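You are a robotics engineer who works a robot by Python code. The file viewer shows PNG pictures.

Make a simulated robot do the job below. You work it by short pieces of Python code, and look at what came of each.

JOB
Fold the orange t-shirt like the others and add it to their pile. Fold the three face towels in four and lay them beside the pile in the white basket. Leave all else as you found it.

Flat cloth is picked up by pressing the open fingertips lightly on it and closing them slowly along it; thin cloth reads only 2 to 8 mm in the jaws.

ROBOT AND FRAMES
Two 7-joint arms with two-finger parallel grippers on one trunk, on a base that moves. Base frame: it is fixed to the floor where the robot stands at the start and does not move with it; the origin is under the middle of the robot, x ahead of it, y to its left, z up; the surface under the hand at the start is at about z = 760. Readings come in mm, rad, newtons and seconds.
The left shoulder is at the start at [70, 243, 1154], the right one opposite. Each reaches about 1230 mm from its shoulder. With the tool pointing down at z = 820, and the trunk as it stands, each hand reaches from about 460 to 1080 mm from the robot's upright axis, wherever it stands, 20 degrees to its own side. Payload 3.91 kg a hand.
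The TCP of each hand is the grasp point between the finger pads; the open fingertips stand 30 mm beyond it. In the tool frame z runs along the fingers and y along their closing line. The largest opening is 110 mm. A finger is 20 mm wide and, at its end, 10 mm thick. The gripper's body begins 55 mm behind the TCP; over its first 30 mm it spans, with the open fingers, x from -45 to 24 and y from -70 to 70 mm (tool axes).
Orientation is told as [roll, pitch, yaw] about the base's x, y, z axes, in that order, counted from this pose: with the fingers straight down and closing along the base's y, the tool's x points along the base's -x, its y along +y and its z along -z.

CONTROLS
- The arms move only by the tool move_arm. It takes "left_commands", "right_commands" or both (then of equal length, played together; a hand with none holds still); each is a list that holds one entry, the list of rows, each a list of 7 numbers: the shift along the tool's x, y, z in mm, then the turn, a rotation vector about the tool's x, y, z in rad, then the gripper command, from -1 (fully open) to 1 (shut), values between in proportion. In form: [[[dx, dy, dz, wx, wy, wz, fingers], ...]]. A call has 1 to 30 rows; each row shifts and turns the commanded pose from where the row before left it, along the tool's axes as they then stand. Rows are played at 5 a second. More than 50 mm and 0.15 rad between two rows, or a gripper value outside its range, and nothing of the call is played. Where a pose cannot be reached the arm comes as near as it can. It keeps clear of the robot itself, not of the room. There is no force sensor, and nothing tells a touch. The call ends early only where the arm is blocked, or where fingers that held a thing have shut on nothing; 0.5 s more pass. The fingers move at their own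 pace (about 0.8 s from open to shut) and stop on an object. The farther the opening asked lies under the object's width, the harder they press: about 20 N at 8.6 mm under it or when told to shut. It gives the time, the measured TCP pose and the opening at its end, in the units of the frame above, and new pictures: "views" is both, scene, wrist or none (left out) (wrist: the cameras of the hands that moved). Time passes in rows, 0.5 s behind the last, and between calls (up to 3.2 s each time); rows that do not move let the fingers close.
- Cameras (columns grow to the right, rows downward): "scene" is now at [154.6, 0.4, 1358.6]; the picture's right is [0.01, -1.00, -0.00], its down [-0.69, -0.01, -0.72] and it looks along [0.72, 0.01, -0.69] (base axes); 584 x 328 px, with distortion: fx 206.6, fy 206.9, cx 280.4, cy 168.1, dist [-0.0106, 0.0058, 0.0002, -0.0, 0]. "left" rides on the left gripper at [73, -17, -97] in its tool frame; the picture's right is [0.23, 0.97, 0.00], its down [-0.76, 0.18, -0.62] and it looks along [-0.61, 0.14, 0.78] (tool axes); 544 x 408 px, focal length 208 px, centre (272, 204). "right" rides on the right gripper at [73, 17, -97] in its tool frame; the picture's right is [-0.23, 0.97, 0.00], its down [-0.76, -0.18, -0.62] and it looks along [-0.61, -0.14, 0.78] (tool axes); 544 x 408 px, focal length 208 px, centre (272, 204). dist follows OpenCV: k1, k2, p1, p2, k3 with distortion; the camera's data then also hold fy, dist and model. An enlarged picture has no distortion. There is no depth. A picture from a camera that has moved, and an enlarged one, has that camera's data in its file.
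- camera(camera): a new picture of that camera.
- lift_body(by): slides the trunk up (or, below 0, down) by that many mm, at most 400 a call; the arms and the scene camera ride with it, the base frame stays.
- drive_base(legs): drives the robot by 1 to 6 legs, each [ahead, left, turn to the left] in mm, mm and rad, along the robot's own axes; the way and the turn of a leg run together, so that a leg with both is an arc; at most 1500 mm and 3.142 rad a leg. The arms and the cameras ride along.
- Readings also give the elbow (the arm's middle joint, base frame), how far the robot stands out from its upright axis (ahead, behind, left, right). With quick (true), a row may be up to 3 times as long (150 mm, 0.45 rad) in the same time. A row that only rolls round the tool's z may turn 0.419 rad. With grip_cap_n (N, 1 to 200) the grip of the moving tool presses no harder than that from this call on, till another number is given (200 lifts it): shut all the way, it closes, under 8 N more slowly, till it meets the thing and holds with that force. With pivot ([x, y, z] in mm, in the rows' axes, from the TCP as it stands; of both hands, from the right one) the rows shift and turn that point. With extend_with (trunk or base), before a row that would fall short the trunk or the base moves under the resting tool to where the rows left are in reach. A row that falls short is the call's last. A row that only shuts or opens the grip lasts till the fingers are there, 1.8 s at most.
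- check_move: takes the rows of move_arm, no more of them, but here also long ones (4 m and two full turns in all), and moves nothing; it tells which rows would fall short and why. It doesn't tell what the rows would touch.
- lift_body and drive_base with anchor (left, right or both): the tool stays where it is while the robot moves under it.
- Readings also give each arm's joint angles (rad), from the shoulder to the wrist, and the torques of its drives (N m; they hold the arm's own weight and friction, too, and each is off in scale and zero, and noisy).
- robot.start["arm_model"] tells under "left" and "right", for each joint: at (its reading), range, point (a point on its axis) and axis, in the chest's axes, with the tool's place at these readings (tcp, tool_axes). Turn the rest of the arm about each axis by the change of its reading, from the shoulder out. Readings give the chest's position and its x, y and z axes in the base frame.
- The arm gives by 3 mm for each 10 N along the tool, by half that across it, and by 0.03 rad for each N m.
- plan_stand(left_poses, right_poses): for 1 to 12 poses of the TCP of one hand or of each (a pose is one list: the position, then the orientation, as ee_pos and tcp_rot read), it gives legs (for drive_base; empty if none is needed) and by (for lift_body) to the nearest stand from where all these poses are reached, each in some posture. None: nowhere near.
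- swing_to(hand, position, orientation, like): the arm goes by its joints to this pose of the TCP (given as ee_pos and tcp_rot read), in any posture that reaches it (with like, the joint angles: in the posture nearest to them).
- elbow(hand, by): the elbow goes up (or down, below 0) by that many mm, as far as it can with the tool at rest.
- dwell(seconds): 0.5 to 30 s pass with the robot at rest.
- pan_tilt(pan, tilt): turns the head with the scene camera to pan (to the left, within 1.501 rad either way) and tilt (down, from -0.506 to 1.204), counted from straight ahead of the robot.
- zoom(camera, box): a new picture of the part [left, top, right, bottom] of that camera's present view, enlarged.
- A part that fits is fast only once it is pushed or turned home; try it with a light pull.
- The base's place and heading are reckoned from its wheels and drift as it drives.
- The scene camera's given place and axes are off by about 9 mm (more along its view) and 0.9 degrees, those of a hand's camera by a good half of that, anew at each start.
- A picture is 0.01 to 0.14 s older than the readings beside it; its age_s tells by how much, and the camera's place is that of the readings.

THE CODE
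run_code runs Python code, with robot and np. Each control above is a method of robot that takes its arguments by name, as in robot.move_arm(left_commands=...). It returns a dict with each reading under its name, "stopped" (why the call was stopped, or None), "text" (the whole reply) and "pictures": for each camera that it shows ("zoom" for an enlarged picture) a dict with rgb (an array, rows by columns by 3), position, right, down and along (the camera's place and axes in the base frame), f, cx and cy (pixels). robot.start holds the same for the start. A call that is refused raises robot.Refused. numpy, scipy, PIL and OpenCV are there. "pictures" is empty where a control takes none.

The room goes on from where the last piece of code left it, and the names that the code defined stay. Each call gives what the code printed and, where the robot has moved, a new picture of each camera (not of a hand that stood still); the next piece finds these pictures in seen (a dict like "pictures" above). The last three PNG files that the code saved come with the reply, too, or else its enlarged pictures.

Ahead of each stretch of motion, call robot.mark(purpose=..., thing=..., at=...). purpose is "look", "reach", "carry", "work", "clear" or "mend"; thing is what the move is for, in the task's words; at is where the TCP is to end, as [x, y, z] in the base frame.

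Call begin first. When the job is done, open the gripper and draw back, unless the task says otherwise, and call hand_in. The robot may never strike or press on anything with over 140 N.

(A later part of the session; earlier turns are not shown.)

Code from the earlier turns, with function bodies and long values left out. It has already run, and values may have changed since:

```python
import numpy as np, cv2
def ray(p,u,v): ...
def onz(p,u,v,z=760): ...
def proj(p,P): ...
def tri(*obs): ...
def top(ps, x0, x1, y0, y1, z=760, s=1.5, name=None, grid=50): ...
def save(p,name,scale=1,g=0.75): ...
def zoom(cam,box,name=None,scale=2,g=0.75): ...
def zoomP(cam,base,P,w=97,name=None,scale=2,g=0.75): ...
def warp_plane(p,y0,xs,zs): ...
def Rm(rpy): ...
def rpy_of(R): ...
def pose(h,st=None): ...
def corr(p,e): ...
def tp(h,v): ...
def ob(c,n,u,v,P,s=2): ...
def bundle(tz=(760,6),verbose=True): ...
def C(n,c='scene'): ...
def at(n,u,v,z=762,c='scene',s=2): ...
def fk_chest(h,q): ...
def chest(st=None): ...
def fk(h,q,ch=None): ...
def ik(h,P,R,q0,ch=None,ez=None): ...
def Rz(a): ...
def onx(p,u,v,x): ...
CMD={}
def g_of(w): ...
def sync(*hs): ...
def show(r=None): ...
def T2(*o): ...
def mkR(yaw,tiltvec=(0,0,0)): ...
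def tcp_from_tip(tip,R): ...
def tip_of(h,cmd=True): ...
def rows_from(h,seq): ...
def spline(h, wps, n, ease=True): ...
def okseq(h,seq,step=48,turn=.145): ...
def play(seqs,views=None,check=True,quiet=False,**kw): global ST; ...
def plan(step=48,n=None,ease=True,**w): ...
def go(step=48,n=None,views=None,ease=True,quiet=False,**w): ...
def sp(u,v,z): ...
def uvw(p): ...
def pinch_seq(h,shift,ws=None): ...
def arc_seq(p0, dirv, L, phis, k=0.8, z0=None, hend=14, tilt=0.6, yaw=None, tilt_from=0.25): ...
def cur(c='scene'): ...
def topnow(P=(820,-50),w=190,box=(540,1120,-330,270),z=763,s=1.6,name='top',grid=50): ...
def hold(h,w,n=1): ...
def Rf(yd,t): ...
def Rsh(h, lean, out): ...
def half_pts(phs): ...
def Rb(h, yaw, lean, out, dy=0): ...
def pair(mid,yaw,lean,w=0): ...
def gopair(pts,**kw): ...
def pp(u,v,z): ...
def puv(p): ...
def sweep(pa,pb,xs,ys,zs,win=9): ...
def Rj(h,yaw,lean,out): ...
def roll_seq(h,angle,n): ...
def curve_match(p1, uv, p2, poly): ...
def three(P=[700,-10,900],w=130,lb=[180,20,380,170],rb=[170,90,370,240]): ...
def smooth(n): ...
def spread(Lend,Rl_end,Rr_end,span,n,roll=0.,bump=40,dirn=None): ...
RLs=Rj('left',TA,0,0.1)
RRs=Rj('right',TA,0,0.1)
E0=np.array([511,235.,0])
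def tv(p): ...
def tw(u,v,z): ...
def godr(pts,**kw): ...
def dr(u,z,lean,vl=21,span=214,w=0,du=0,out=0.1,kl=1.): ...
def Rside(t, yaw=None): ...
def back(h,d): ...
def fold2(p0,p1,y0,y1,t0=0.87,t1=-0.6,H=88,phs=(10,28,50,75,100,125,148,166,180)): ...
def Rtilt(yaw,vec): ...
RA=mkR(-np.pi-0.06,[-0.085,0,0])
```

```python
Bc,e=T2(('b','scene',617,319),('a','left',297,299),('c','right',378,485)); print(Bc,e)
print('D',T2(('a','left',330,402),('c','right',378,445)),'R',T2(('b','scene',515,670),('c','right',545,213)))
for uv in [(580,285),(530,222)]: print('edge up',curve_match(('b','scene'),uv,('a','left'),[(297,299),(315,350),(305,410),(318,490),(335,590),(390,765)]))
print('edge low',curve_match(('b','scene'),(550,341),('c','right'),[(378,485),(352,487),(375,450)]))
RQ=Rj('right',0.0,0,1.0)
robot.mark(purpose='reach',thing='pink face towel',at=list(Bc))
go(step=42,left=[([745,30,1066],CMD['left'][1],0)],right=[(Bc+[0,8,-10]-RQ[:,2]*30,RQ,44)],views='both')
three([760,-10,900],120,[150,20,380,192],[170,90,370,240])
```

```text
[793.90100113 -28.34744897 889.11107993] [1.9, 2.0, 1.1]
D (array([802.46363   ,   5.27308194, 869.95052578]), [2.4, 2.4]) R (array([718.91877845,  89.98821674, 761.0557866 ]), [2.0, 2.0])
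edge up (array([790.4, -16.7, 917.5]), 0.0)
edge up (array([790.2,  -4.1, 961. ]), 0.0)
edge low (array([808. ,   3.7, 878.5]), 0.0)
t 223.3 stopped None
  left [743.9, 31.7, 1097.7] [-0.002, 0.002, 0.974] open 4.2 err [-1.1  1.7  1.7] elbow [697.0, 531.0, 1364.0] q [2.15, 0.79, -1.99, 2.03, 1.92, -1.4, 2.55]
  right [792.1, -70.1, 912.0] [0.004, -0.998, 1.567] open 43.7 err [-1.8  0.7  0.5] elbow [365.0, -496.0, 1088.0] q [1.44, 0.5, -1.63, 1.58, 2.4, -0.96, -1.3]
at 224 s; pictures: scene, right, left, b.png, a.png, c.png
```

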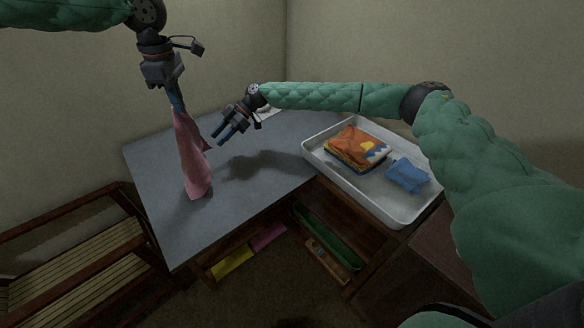

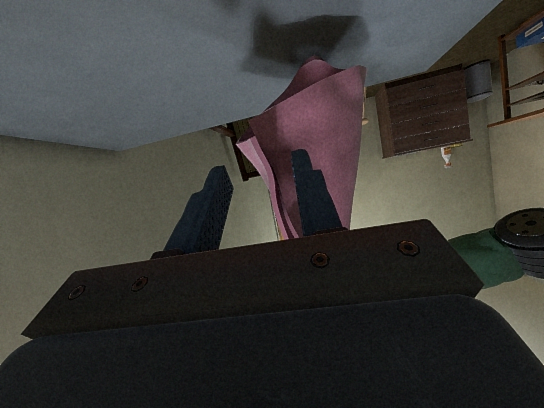

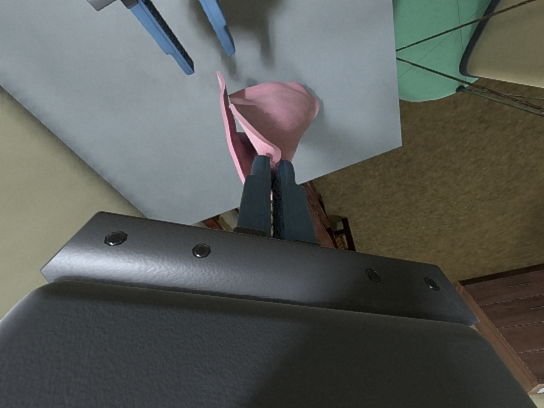

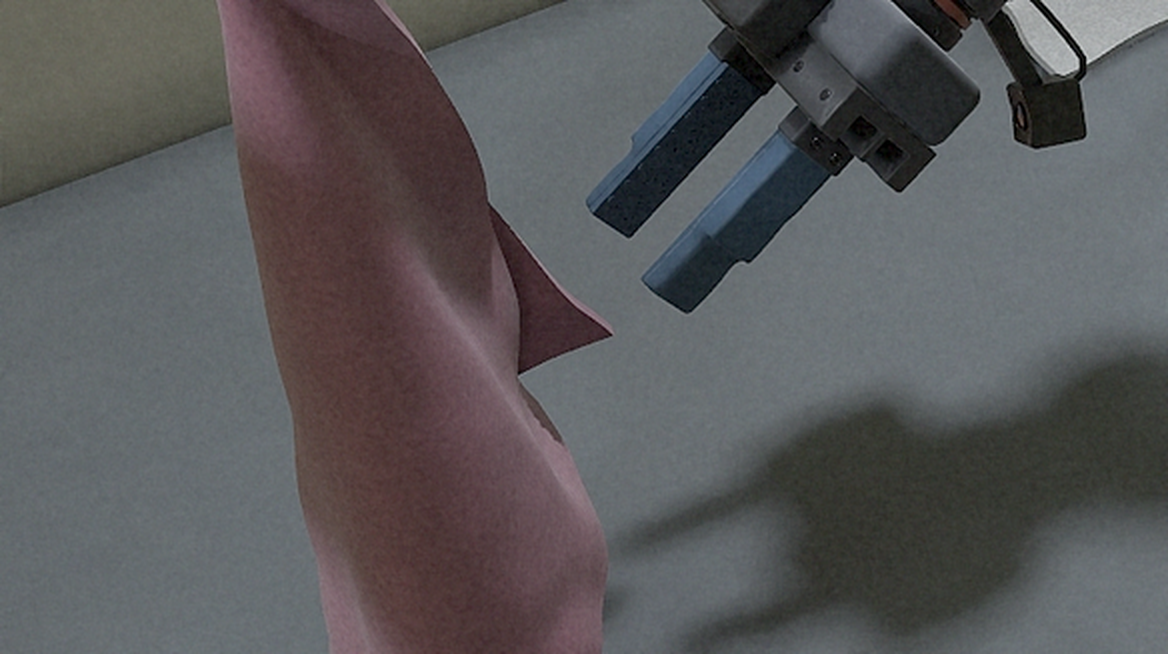

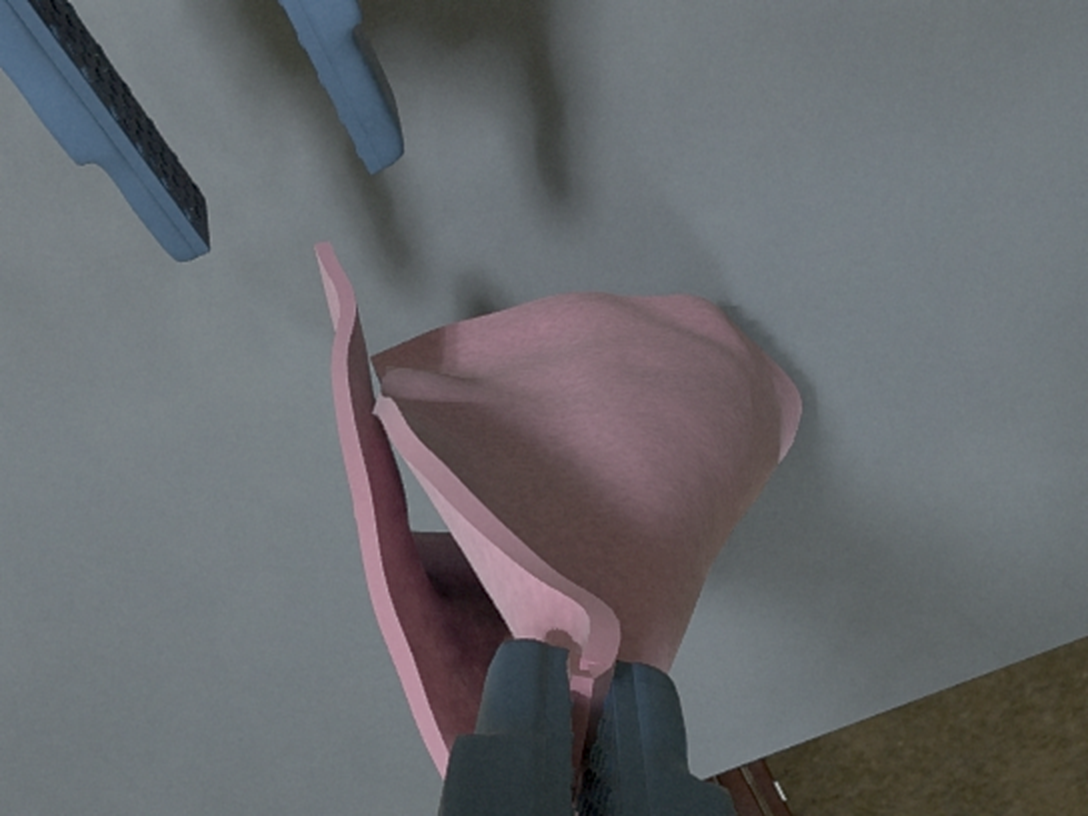

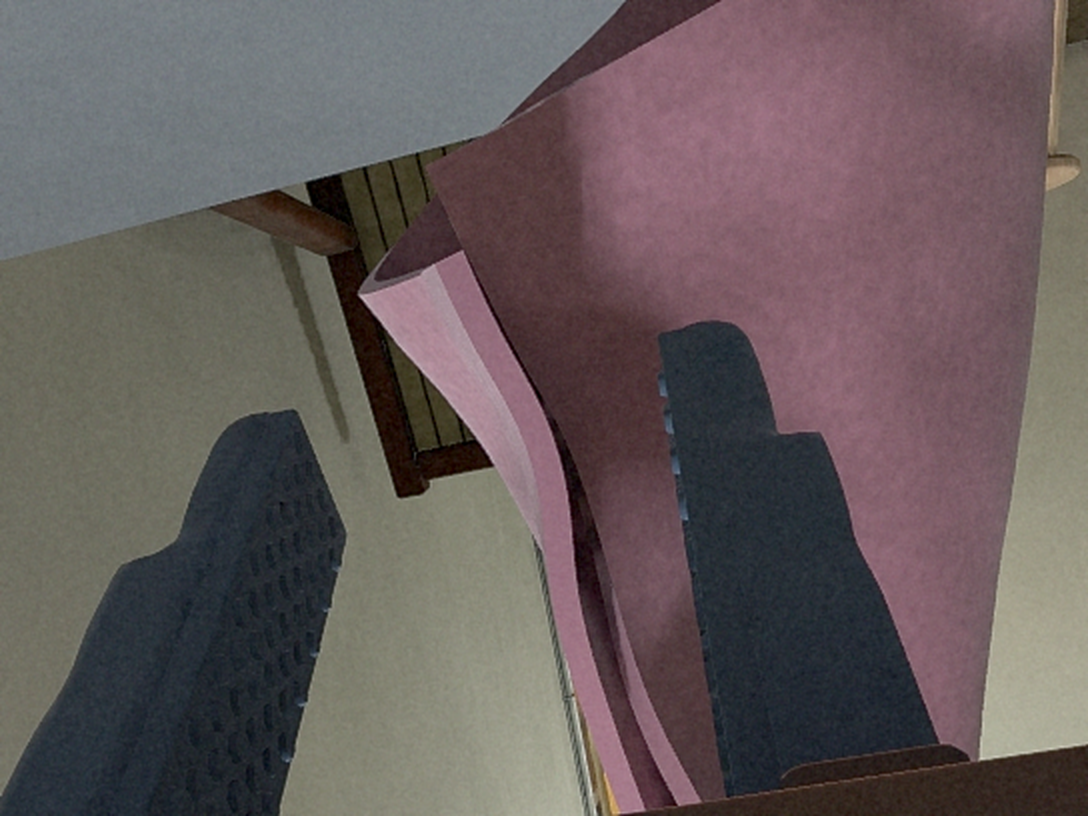

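```python
Bc,e=T2(('b','scene',612,334),('a','left',322,245),('c','right',450,258)); print(Bc,e)
up_,_=curve_match(('b','scene'),(555,278),('a','left'),[(322,245),(347,300),(340,370),(360,500),(380,610)]); print(up_)
print('D',T2(('a','left',371,357),('c','right',428,167)))
eu=(up_-Bc)/np.linalg.norm(up_-Bc)
RQ=Rj('right',-0.15,0,1.12); zi=RQ[:,2]-eu*(RQ[:,2]@eu); zi/=np.linalg.norm(zi)
T=Bc+eu*13+zi*18+[1.5,-0.7,-0.5]; print(eu,zi,T)
s=plan(step=16,right=[(T-RQ[:,2]*26,RQ,34),(T,RQ,28)]); P,R,_=s['right'][-1]; s['right']+=[(P,R,w) for w in (16,0,0)]
play(s,views='both'); three([760,-10,900],120,[150,20,380,192],[170,90,370,240])
```

```text
[795.77503481 -28.97532881 868.20484935] [2.6, 3.4, 2.1]
[792.2 -15.6 900.8]
D (array([802.59839429,   3.23779685, 847.34225607]), [2.4, 2.4])
[-0.10095086  0.37768888  0.92041297] [ 0.12698145  0.92246418 -0.36460327] [798.24833969  -8.16101806 873.107359  ]
t 226.8 stopped None
  left [743.8, 31.4, 1097.2] [-0.002, 0.002, 0.974] open 4.2 err [-1.2  1.4  1.2] elbow [697.0, 531.0, 1363.0] q [2.15, 0.79, -1.99, 2.03, 1.92, -1.4, 2.55]
  right [793.0, -34.0, 886.8] [0.016, -1.115, 1.41] open 3.1 err [-1.2  0.9  0.6] elbow [360.0, -493.0, 1049.0] q [1.36, 0.5, -1.61, 1.63, 2.4, -0.76, -1.25]
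at 227 s; pictures: scene, right, b.png, a.png, c.png
```

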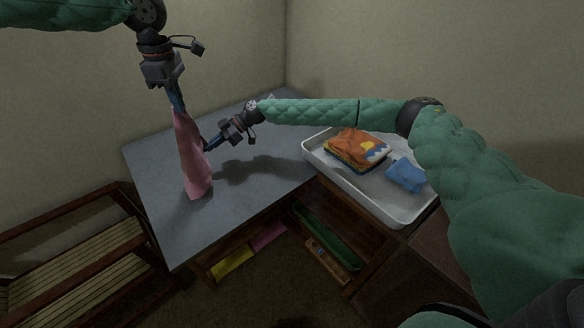

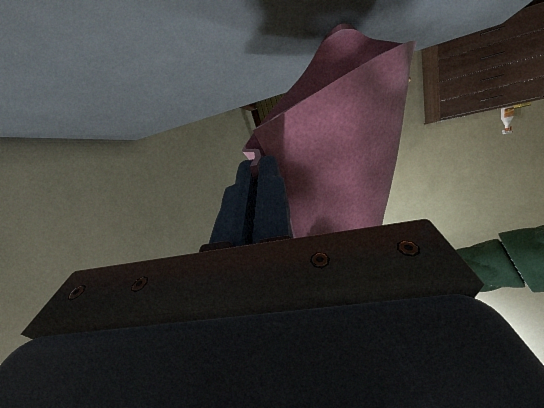

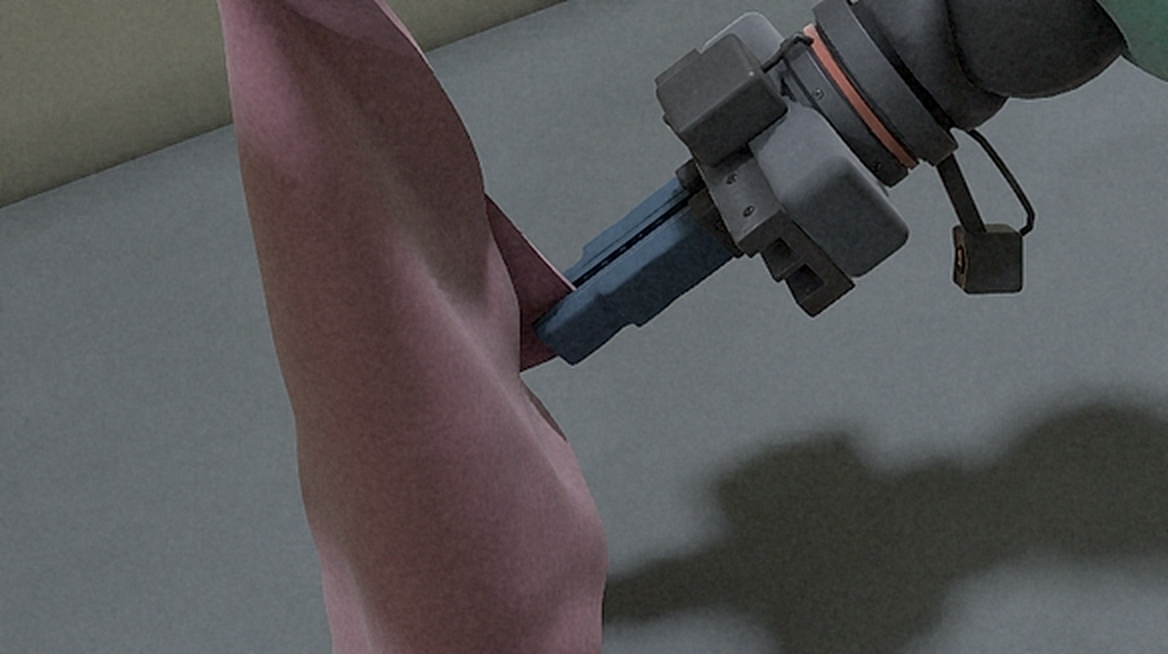

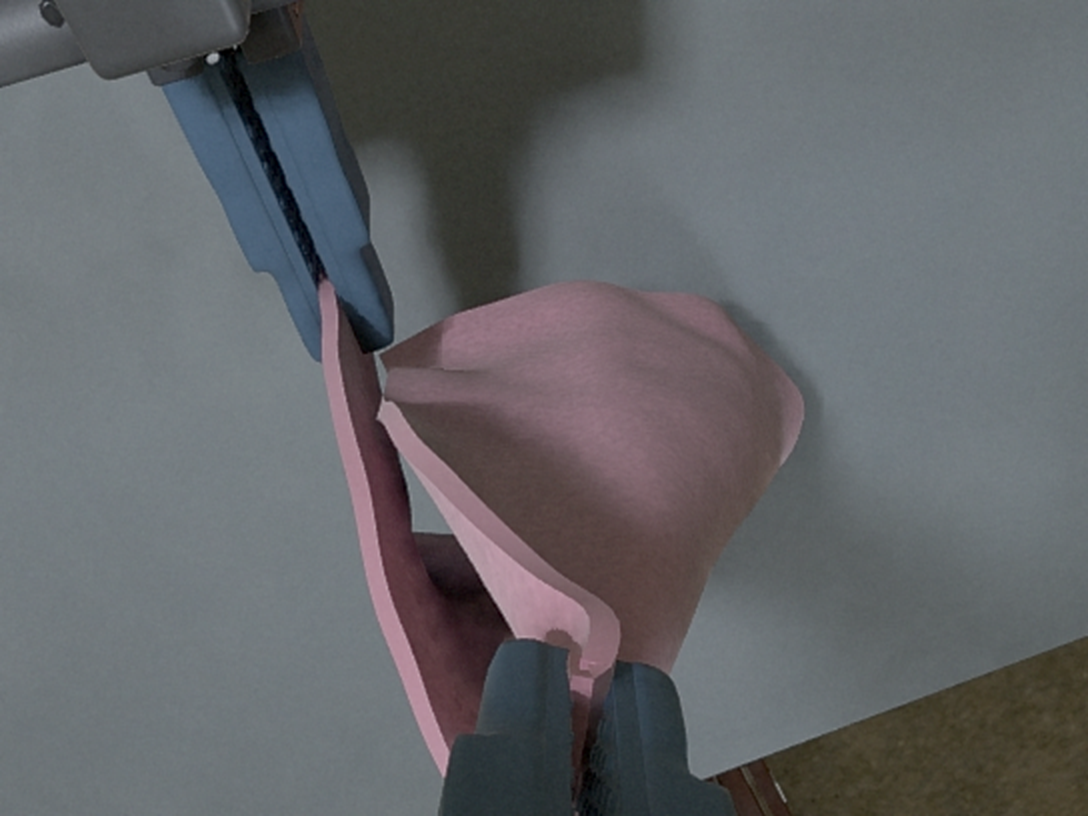

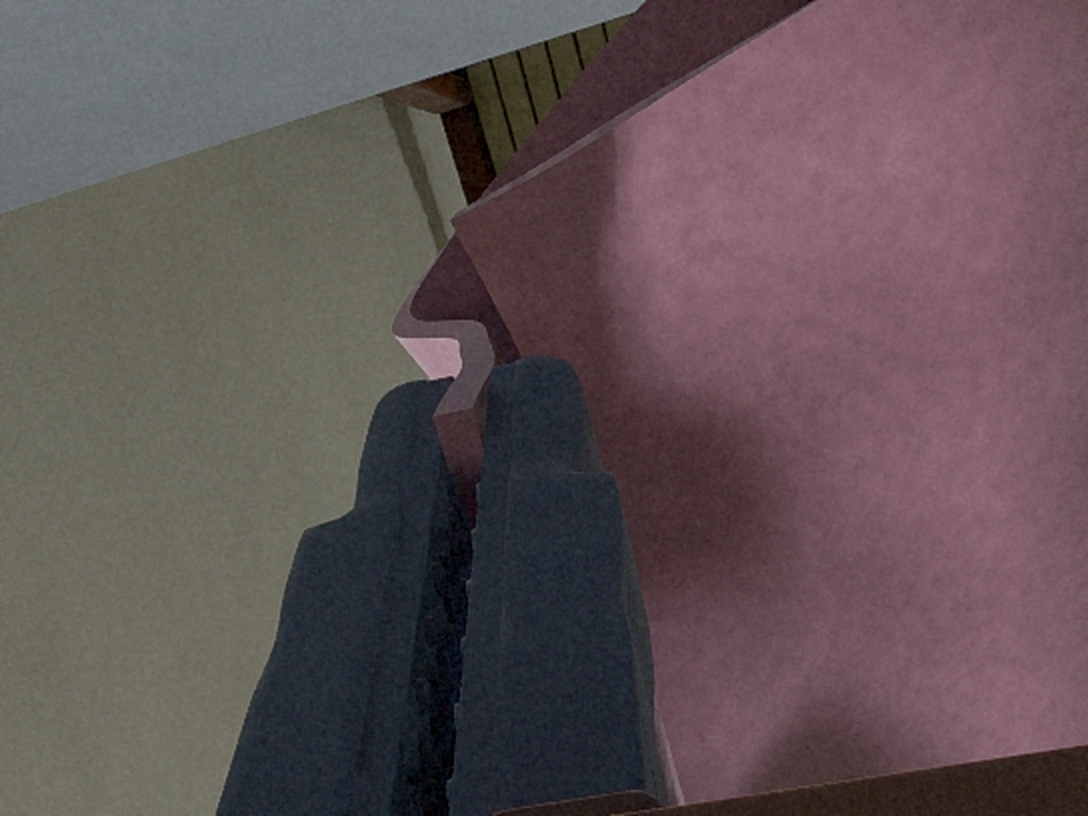

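```python
S=cur(); 
zoomP('scene',S,[780,10,930],200,'b')
print(tw(165,21,998), E0)
for Lend in ([690,262,1010],[670,262,1010]):
    for n in range(15,40):
        sq=spread(Lend,RLs,RRs,206,n,roll=2.5)
        if all(okseq(h,s) for h,s in sq.items()): break
    print(n,tv(np.array(Lend,float)))
    a={h+'_commands':[rows_from(h,s)] for h,s in sq.items()}
    print(robot.check_move(**a)['text'])
    for i in range(0,n,3):
        L=sq['left'][i]; Rr=sq['right'][i]
        print(i,(L[0]+30*L[1][:,2]).round(), L[1][:,0].round(2),(Rr[0]+30*Rr[1][:,2]).round(),Rr[1][:,2].round(2),Rr[1][:,0].round(2))
print(RLs.round(2),RRs.round(2))
```

```text
[674.24549036 266.8890244  998.        ] [511. 235.   0.]
22 [ 180.4   15.1 1010. ]
every row is in reach
0 [ 744.   36. 1068.] [-0.61 -0.8   0.  ] [797.  -9. 876.] [ 0.13  0.88 -0.46] [-0.06 -0.45 -0.89]
3 [ 738.   60. 1075.] [-0.79 -0.61  0.01] [791. -13. 892.] [ 0.11  0.83 -0.55] [-0.06 -0.55 -0.83]
6 [ 730.   94. 1081.] [-0.96 -0.29  0.01] [780. -15. 916.] [ 0.08  0.74 -0.67] [-0.04 -0.67 -0.74]
9 [ 721.  133. 1081.] [-0.99  0.12 -0.01] [766. -12. 944.] [ 0.06  0.62 -0.78] [-0.03 -0.78 -0.62]
12 [ 711.  173. 1069.] [-0.85  0.52 -0.04] [749.  -2. 970.] [ 0.03  0.47 -0.88] [-0.   -0.88 -0.47]
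15 [ 702.  210. 1048.] [-0.58  0.81 -0.07] [731.  16. 989.] [ 0.01  0.32 -0.95] [ 0.03 -0.95 -0.32]
18 [ 695.  241. 1026.] [-0.28  0.95 -0.09] [ 715.   38. 1002.] [-0.    0.19 -0.98] [ 0.05 -0.98 -0.19]
21 [ 690.  262. 1010.] [-0.07  0.99 -0.1 ] [ 704.   56. 1010.] [-0.01  0.1  -1.  ] [ 0.07 -0.99 -0.1 ]
22 [ 160.4   16.4 1010. ]
every row is in reach
0 [ 743.   36. 1068.] [-0.61 -0.8   0.  ] [797.  -9. 876.] [ 0.13  0.88 -0.46] [-0.06 -0.45 -0.89]
3 [ 735.   60. 1075.] [-0.79 -0.61  0.01] [788. -13. 892.] [ 0.11  0.83 -0.55] [-0.06 -0.55 -0.83]
6 [ 724.   94. 1081.] [-0.96 -0.29  0.01] [775. -15. 916.] [ 0.08  0.74 -0.67] [-0.04 -0.67 -0.74]
9 [ 712.  133. 1081.] [-0.99  0.12 -0.01] [757. -12. 944.] [ 0.06  0.62 -0.78] [-0.03 -0.78 -0.62]
12 [ 699.  173. 1069.] [-0.85  0.52 -0.04] [737.  -2. 970.] [ 0.03  0.47 -0.88] [-0.   -0.88 -0.47]
15 [ 687.  210. 1048.] [-0.58  0.81 -0.07] [715.  16. 989.] [ 0.01  0.32 -0.95] [ 0.03 -0.95 -0.32]
18 [ 677.  241. 1026.] [-0.28  0.95 -0.09] [ 697.   38. 1002.] [-0.    0.19 -0.98] [ 0.05 -0.98 -0.19]
21 [ 670.  262. 1010.] [-0.07  0.99 -0.1 ] [ 684.   56. 1010.] [-0.01  0.1  -1.  ] [ 0.07 -0.99 -0.1 ]
[[-0.07  1.    0.01]
 [ 0.99  0.07 -0.1 ]
 [-0.1  -0.   -1.  ]] [[ 0.07 -1.   -0.01]
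 [-0.99 -0.07  0.1 ]
 [-0.1  -0.   -1.  ]]
at 227 s; pictures: scene, b.png
```

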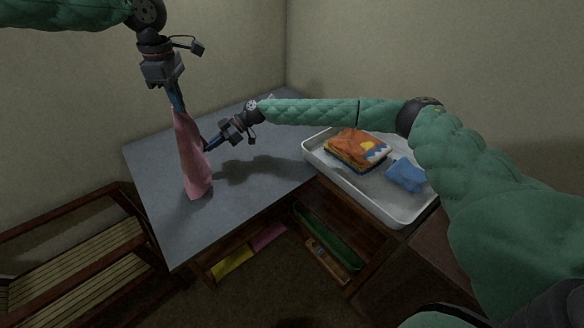

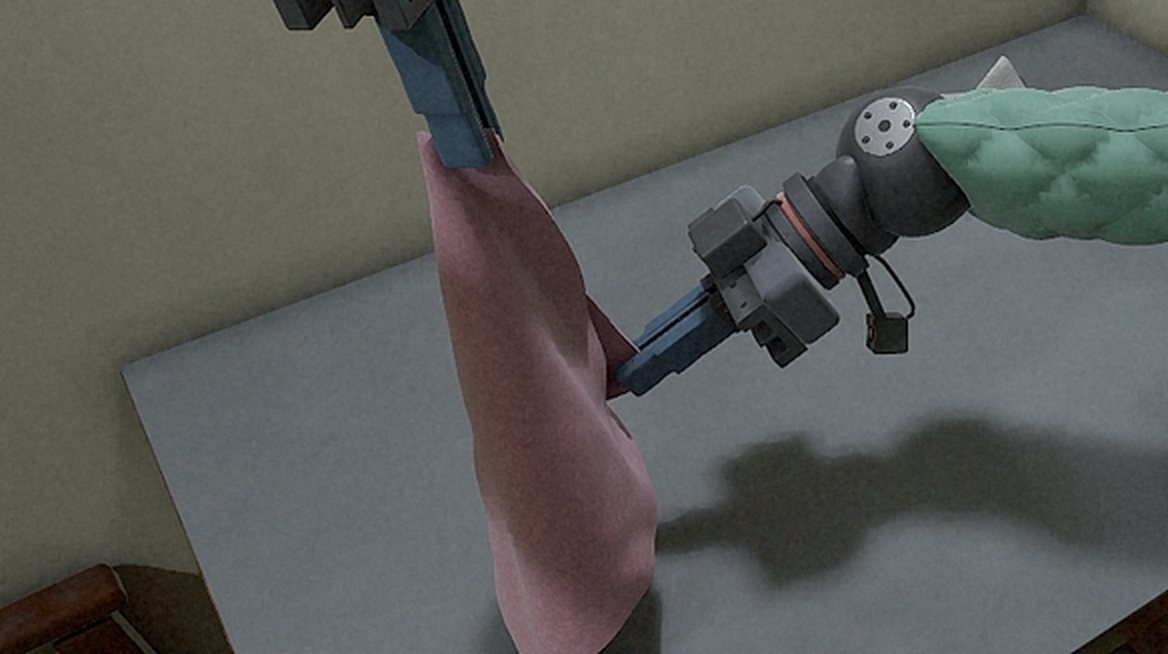

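```python
Lend=tw(168,19,1014)
for n in range(15,40):
    sq=spread(Lend,RLs,RRs,206,n,roll=2.5)
    if all(okseq(h,s) for h,s in sq.items()): break
robot.mark(purpose='work',thing='pink face towel',at=[float(x) for x in tcp_from_tip(Lend,RLs)])
play(sq,views='both')
zoomP('scene',cur(),[690,160,900],200,'b')
```

```text
t 232.4 stopped None
  left [676.1, 269.3, 1044.7] [0.003, -0.105, -1.508] open 4.2 err [-1.1  1.2  0.8] elbow [564.0, 778.0, 1206.0] q [2.05, 1.39, -1.87, 2.4, 1.75, -1.52, -0.07]
  right [690.1, 57.4, 1044.0] [0.002, -0.099, 1.635] open 2.8 err [-1.1  0.8  0.1] elbow [417.0, -353.0, 1408.0] q [2.09, 0.2, -1.95, 1.87, 2.06, -1.11, -0.61]
at 233 s; pictures: scene, right, left, b.png
```

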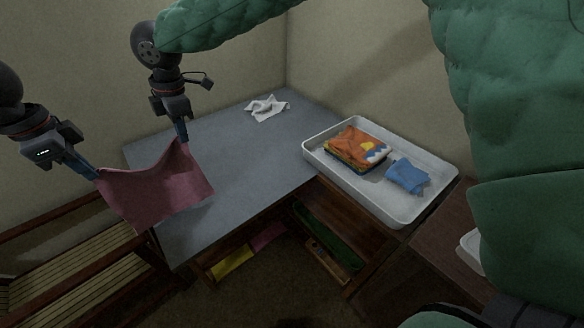

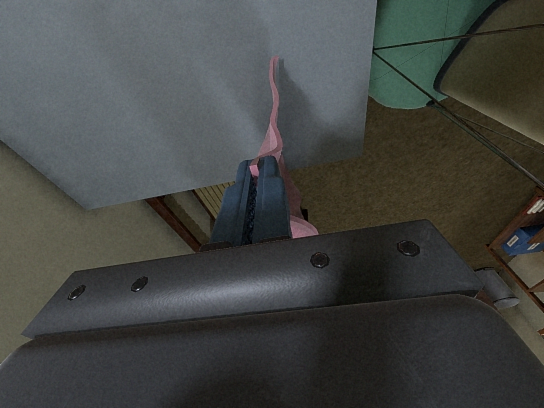

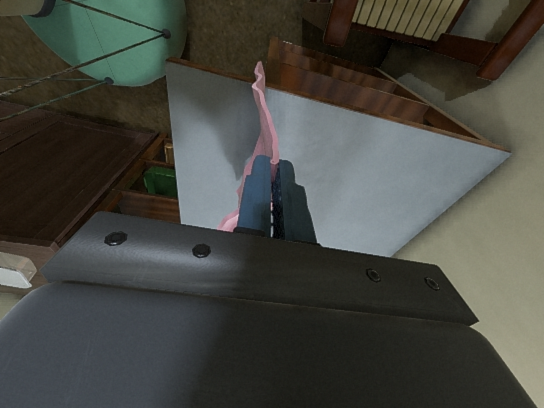

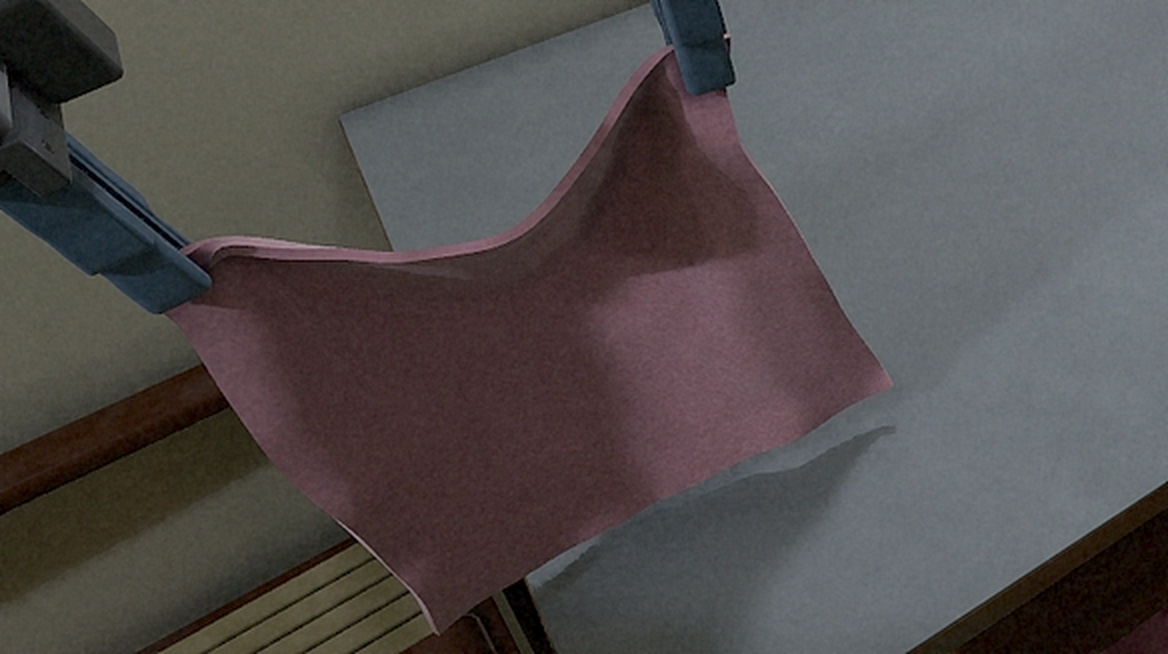

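```python
zoom('left',[200,30,340,230],'a'); zoom('right',[200,30,340,230],'c')
```

```text
at 234 s; pictures: a.png, c.png
```

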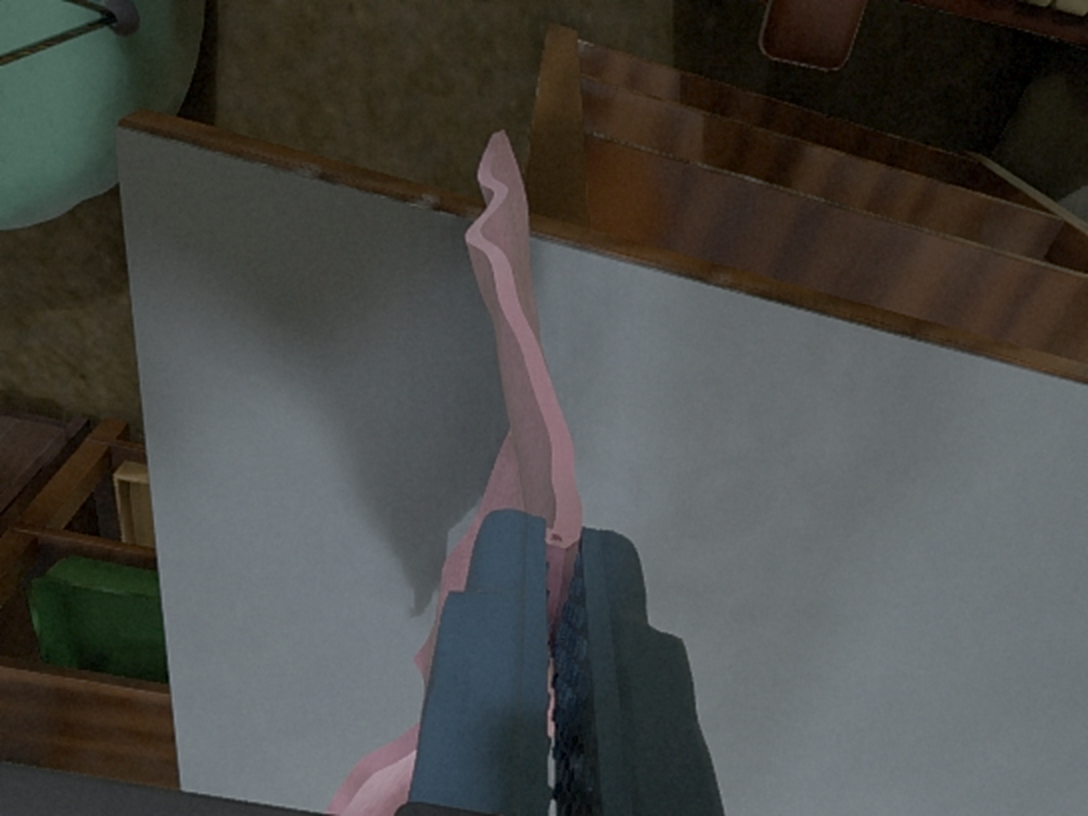

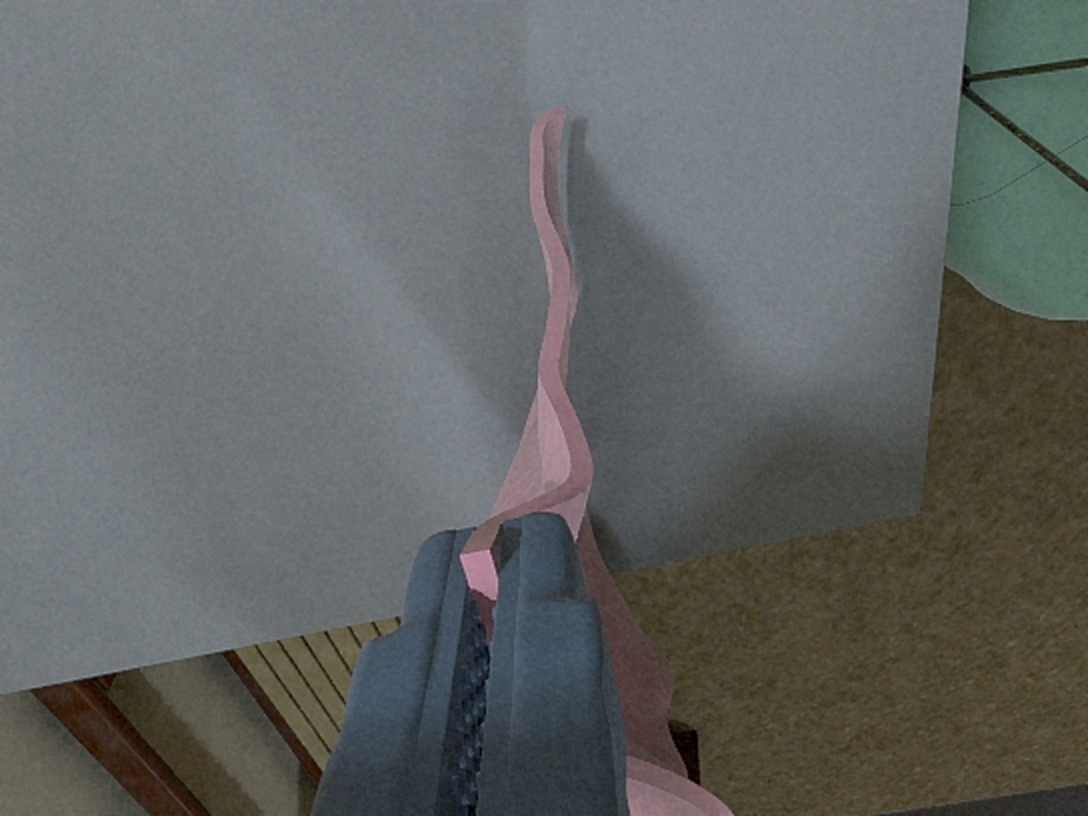

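```python
Xl,r=T2(('b','scene',437,634),('a','left',501,131)); print(tv(Xl),r)
Xr,r=T2(('b','scene',893,385),('c','right',560,108)); print(tv(Xr),r, np.linalg.norm(Xl-Xr))
print(tv(tip_of('left')),tv(tip_of('right')))
```

```text
[140.9  39.3 788.7] [0.1, 0.1]
[ 143.  -210.1  786.2] [0.4, 0.4] 249.46672833170382
[ 168.   19. 1014.] [ 168. -187. 1014.]
at 234 s; pictures: none, as the robot has not moved
```

```python
robot.mark(purpose='work',thing='pink face towel',at=[float(x) for x in tw(356,16,910)])
godr([dict(u=u,z=z,lean=l,vl=16,span=218) for u,z,l in [(208,993,.08),(268,960,.2),(323,915,.25),(356,880,.1)]],step=30,views='both')
zoomP('scene',cur(),tw(270,-90,800),150,'b'); zoom('left',[140,10,400,205],'a'); zoom('right',[140,10,400,205],'c')
```

```text
t 236.4 stopped None
  left [866.8, 278.7, 910.5] [-0.101, -0.101, -1.496] open 4.2 err [-1.1  1.   0.8] elbow [623.0, 724.0, 1196.0] q [1.85, 1.25, -1.99, 1.95, 1.72, -1.33, -0.41]
  right [881.6, 54.7, 910.5] [0.106, -0.098, 1.628] open 2.8 err [-1.2  0.5  0.8] elbow [521.0, -261.0, 1267.0] q [1.81, -0.04, -2.02, 1.28, 2.1, -1.24, -0.93]
at 237 s; pictures: scene, right, left, b.png, a.png, c.png
```

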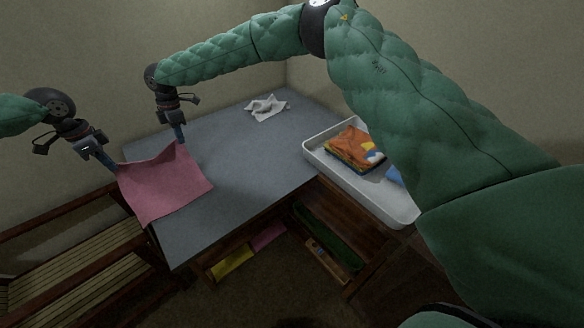

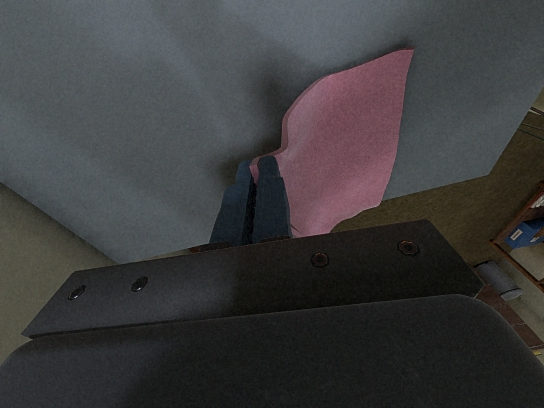

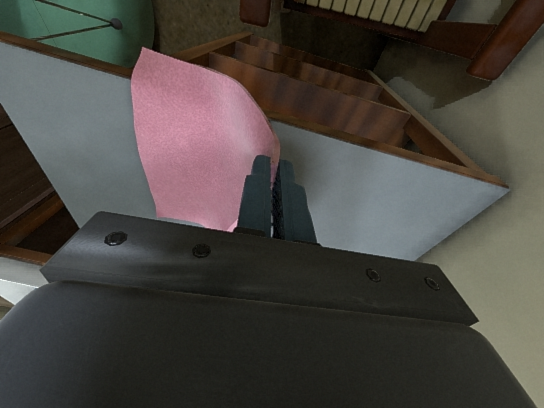

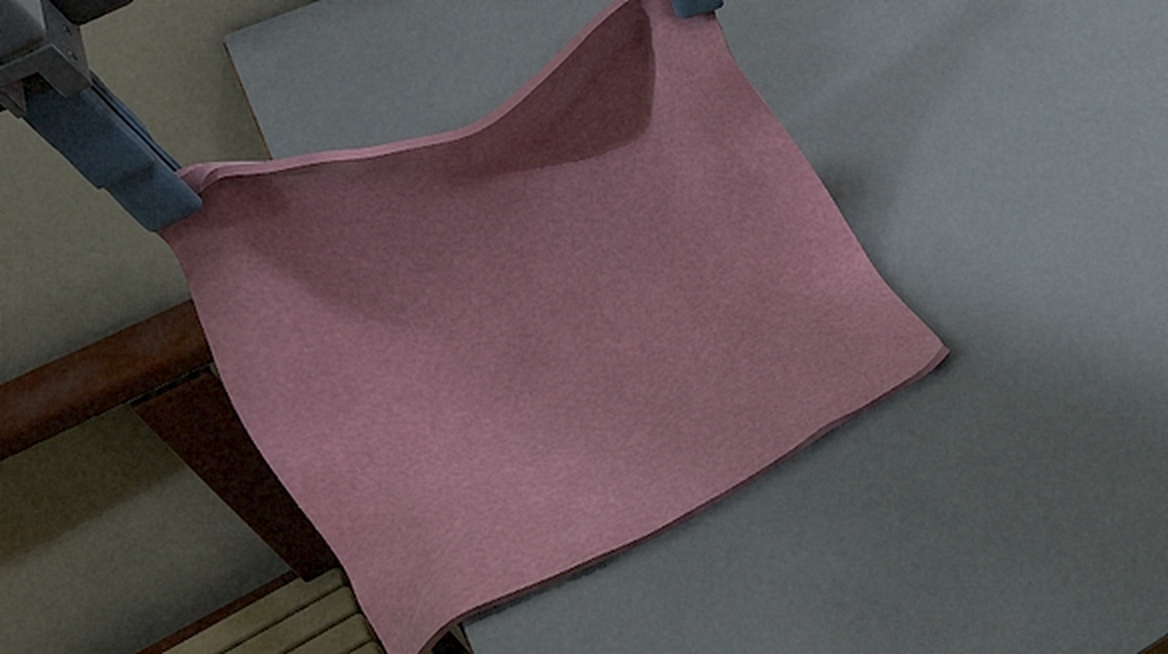

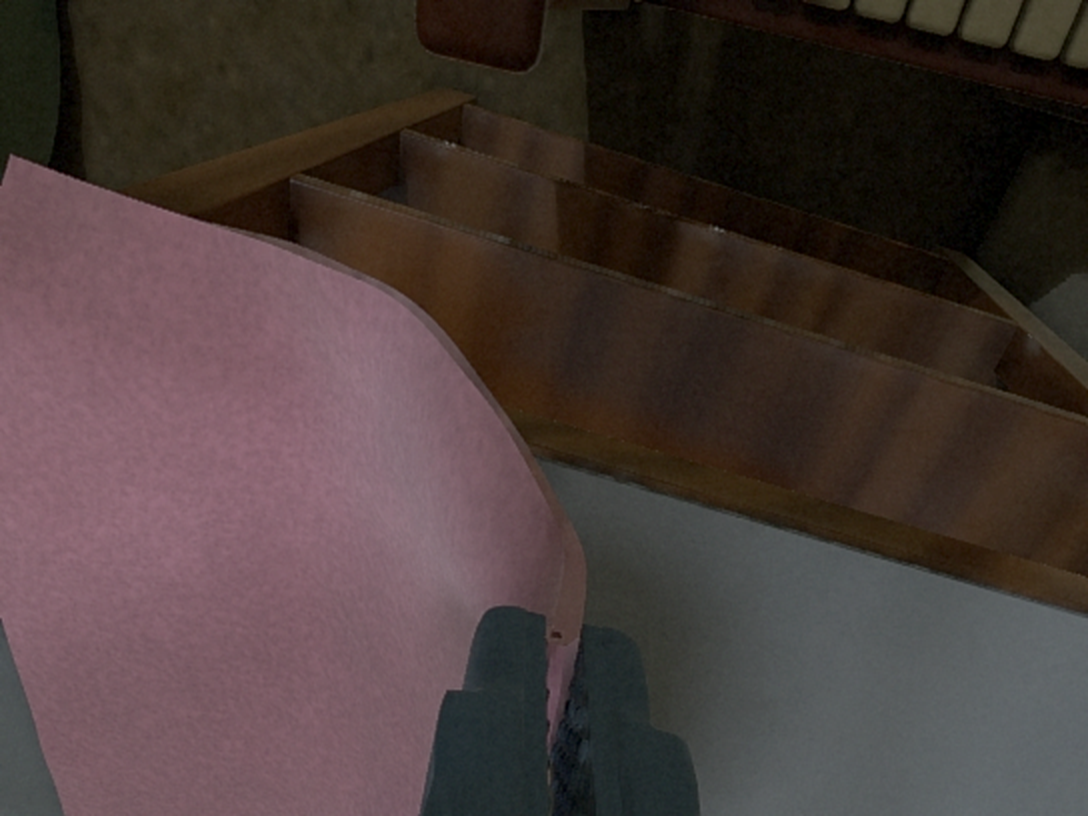

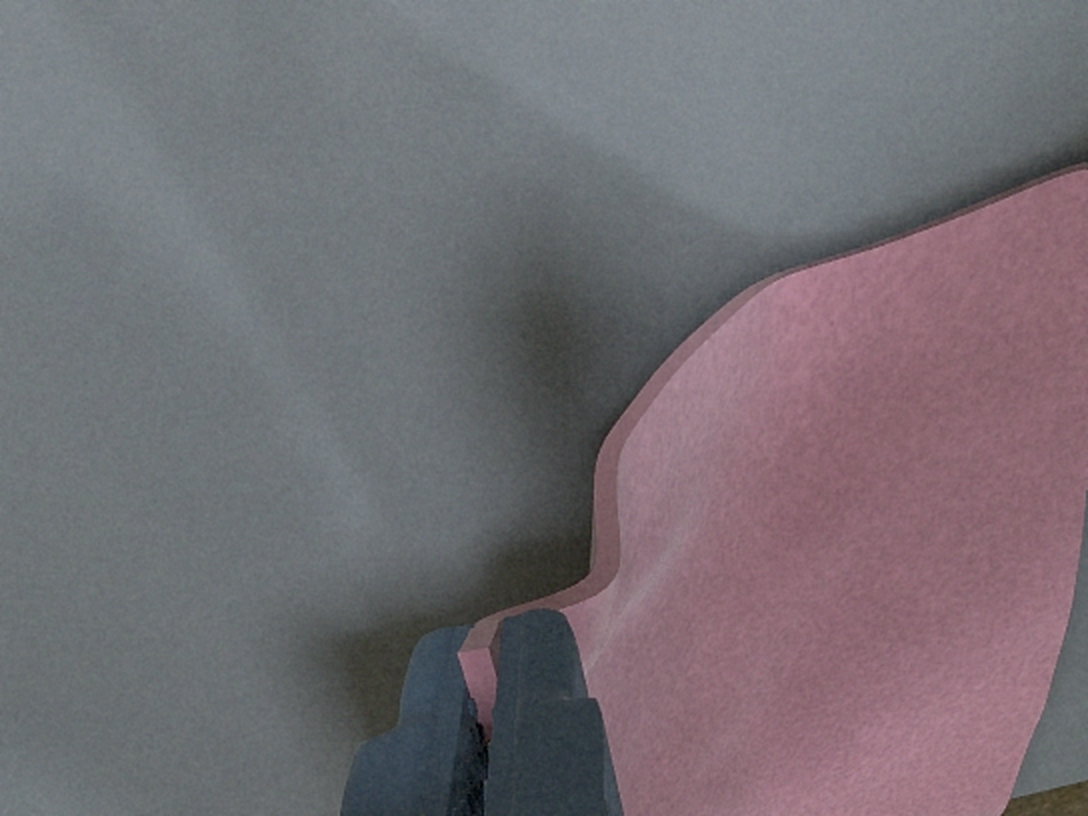

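```python
print(tv(at('b',948,349,763)))
for uv in [(470,611),(600,555),(750,480),(850,410)]: print(tv(at('b',*uv,763)))
zoomP('scene',cur(),tw(220,-90,770),150,'b'); zoom('left',[100,10,360,205],'a'); zoom('right',[200,10,460,205],'c')
```

```text
[ 192.3 -221.   763. ]
[188.4  -3.9 763. ]
[181.7 -54.9 763. ]
[ 178.9 -119.4  763. ]
[ 187.5 -169.9  763. ]
at 237 s; pictures: b.png, a.png, c.png
```

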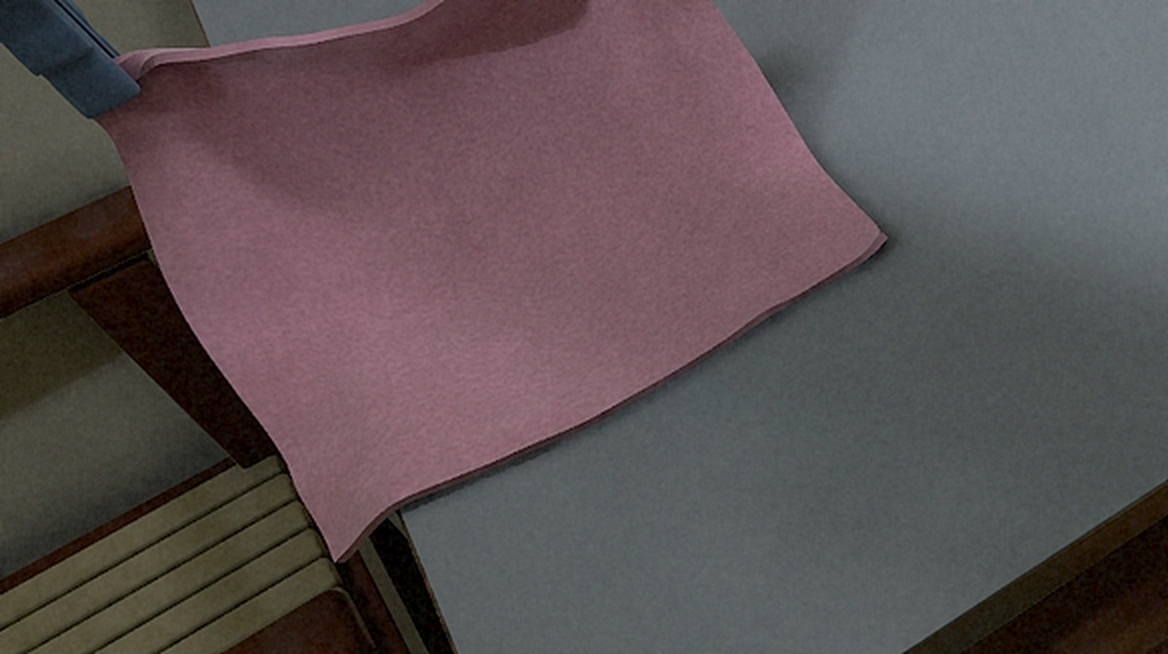

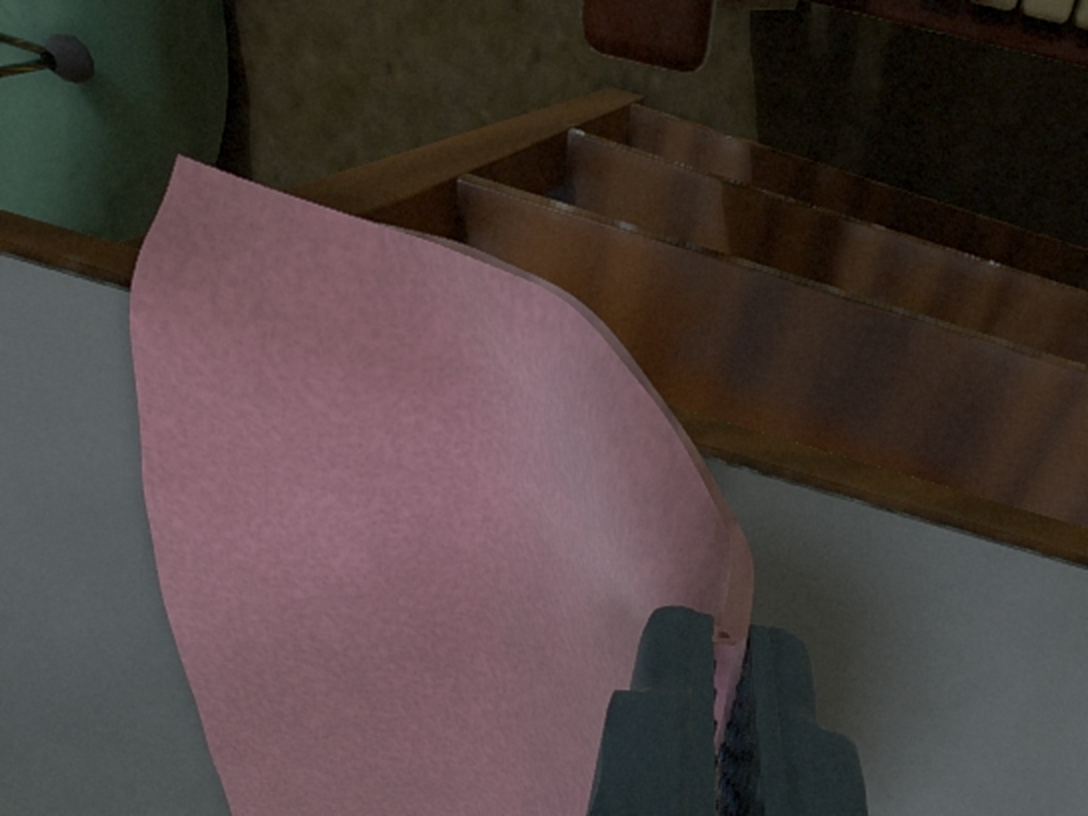

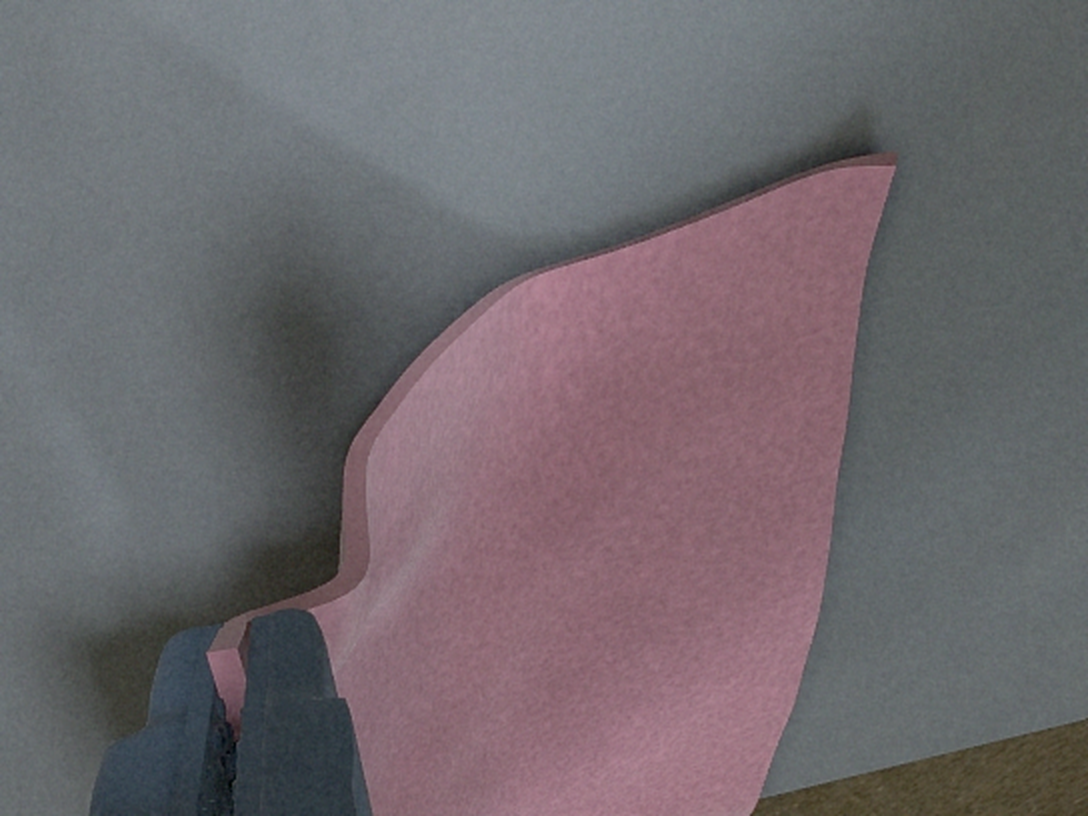

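```python
Xl,r=T2(('b','scene',337,560),('a','left',178,155)); print(tv(Xl),r)
Xr,r=T2(('b','scene',883,234),('c','right',895,166)); print(tv(Xr),r, np.linalg.norm(Xl-Xr))
for uv in [(131,300),(140,480),(165,600),(230,810)]: print(tv(at('a',*uv,764,'left')))
for uv in [(860,280),(840,470),(815,630),(760,800),(780,185),(640,245),(530,275)]: print(tv(at('c',*uv,764,'right')))
```

```text
[192.4  32.4 743.9] [1.5, 1.5]
[ 186.9 -218.3  771.4] [0.8, 0.8] 252.2483999266434
[185.2   2.8 764. ]
[175.9 -49.4 764. ]
[174.7 -91.9 764. ]
[ 181.2 -190.9  764. ]
[ 185.  -192.1  764. ]
[ 179.6 -140.4  764. ]
[176.4 -83.3 764. ]
[183.7  -4.2 764. ]
[ 209.6 -218.4  764. ]
[ 242.6 -214.2  764. ]
[ 269.7 -214.4  764. ]
at 237 s; pictures: none, as the robot has not moved
```

```python
robot.mark(purpose='work',thing='pink face towel',at=[float(x) for x in tw(210,18,803)])
godr([dict(u=u,z=z,lean=l,vl=vl,span=sp,du=du,kl=.65) for u,z,l,vl,sp,du in [(322,874,-.12,16.5,218,-1),(276,850,-.38,17,219,-3),(240,812,-.58,18,220,-5),(224,777,-.65,18,220,-6)]],step=26,views='both')
zoomP('scene',cur(),tw(250,-90,780),150,'b'); zoom('left',[140,10,400,205],'a'); zoom('right',[140,10,400,205],'c')
```

```text
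t 239.7 stopped None
  left [716.4, 271.0, 804.9] [0.424, -0.098, -1.545] open 4.2 err [-1.5  1.2  0.7] elbow [594.0, 756.0, 1153.0] q [1.68, 1.34, -2.14, 2.41, 0.76, -1.2, 0.21]
  right [731.0, 44.6, 801.8] [-0.649, -0.075, 1.696] open 2.8 err [-2.1  0.3  1. ] elbow [474.0, -365.0, 1250.0] q [1.79, 0.17, -2.2, 1.99, 0.69, -0.82, 0.21]
at 240 s; pictures: scene, right, left, b.png, a.png, c.png
```

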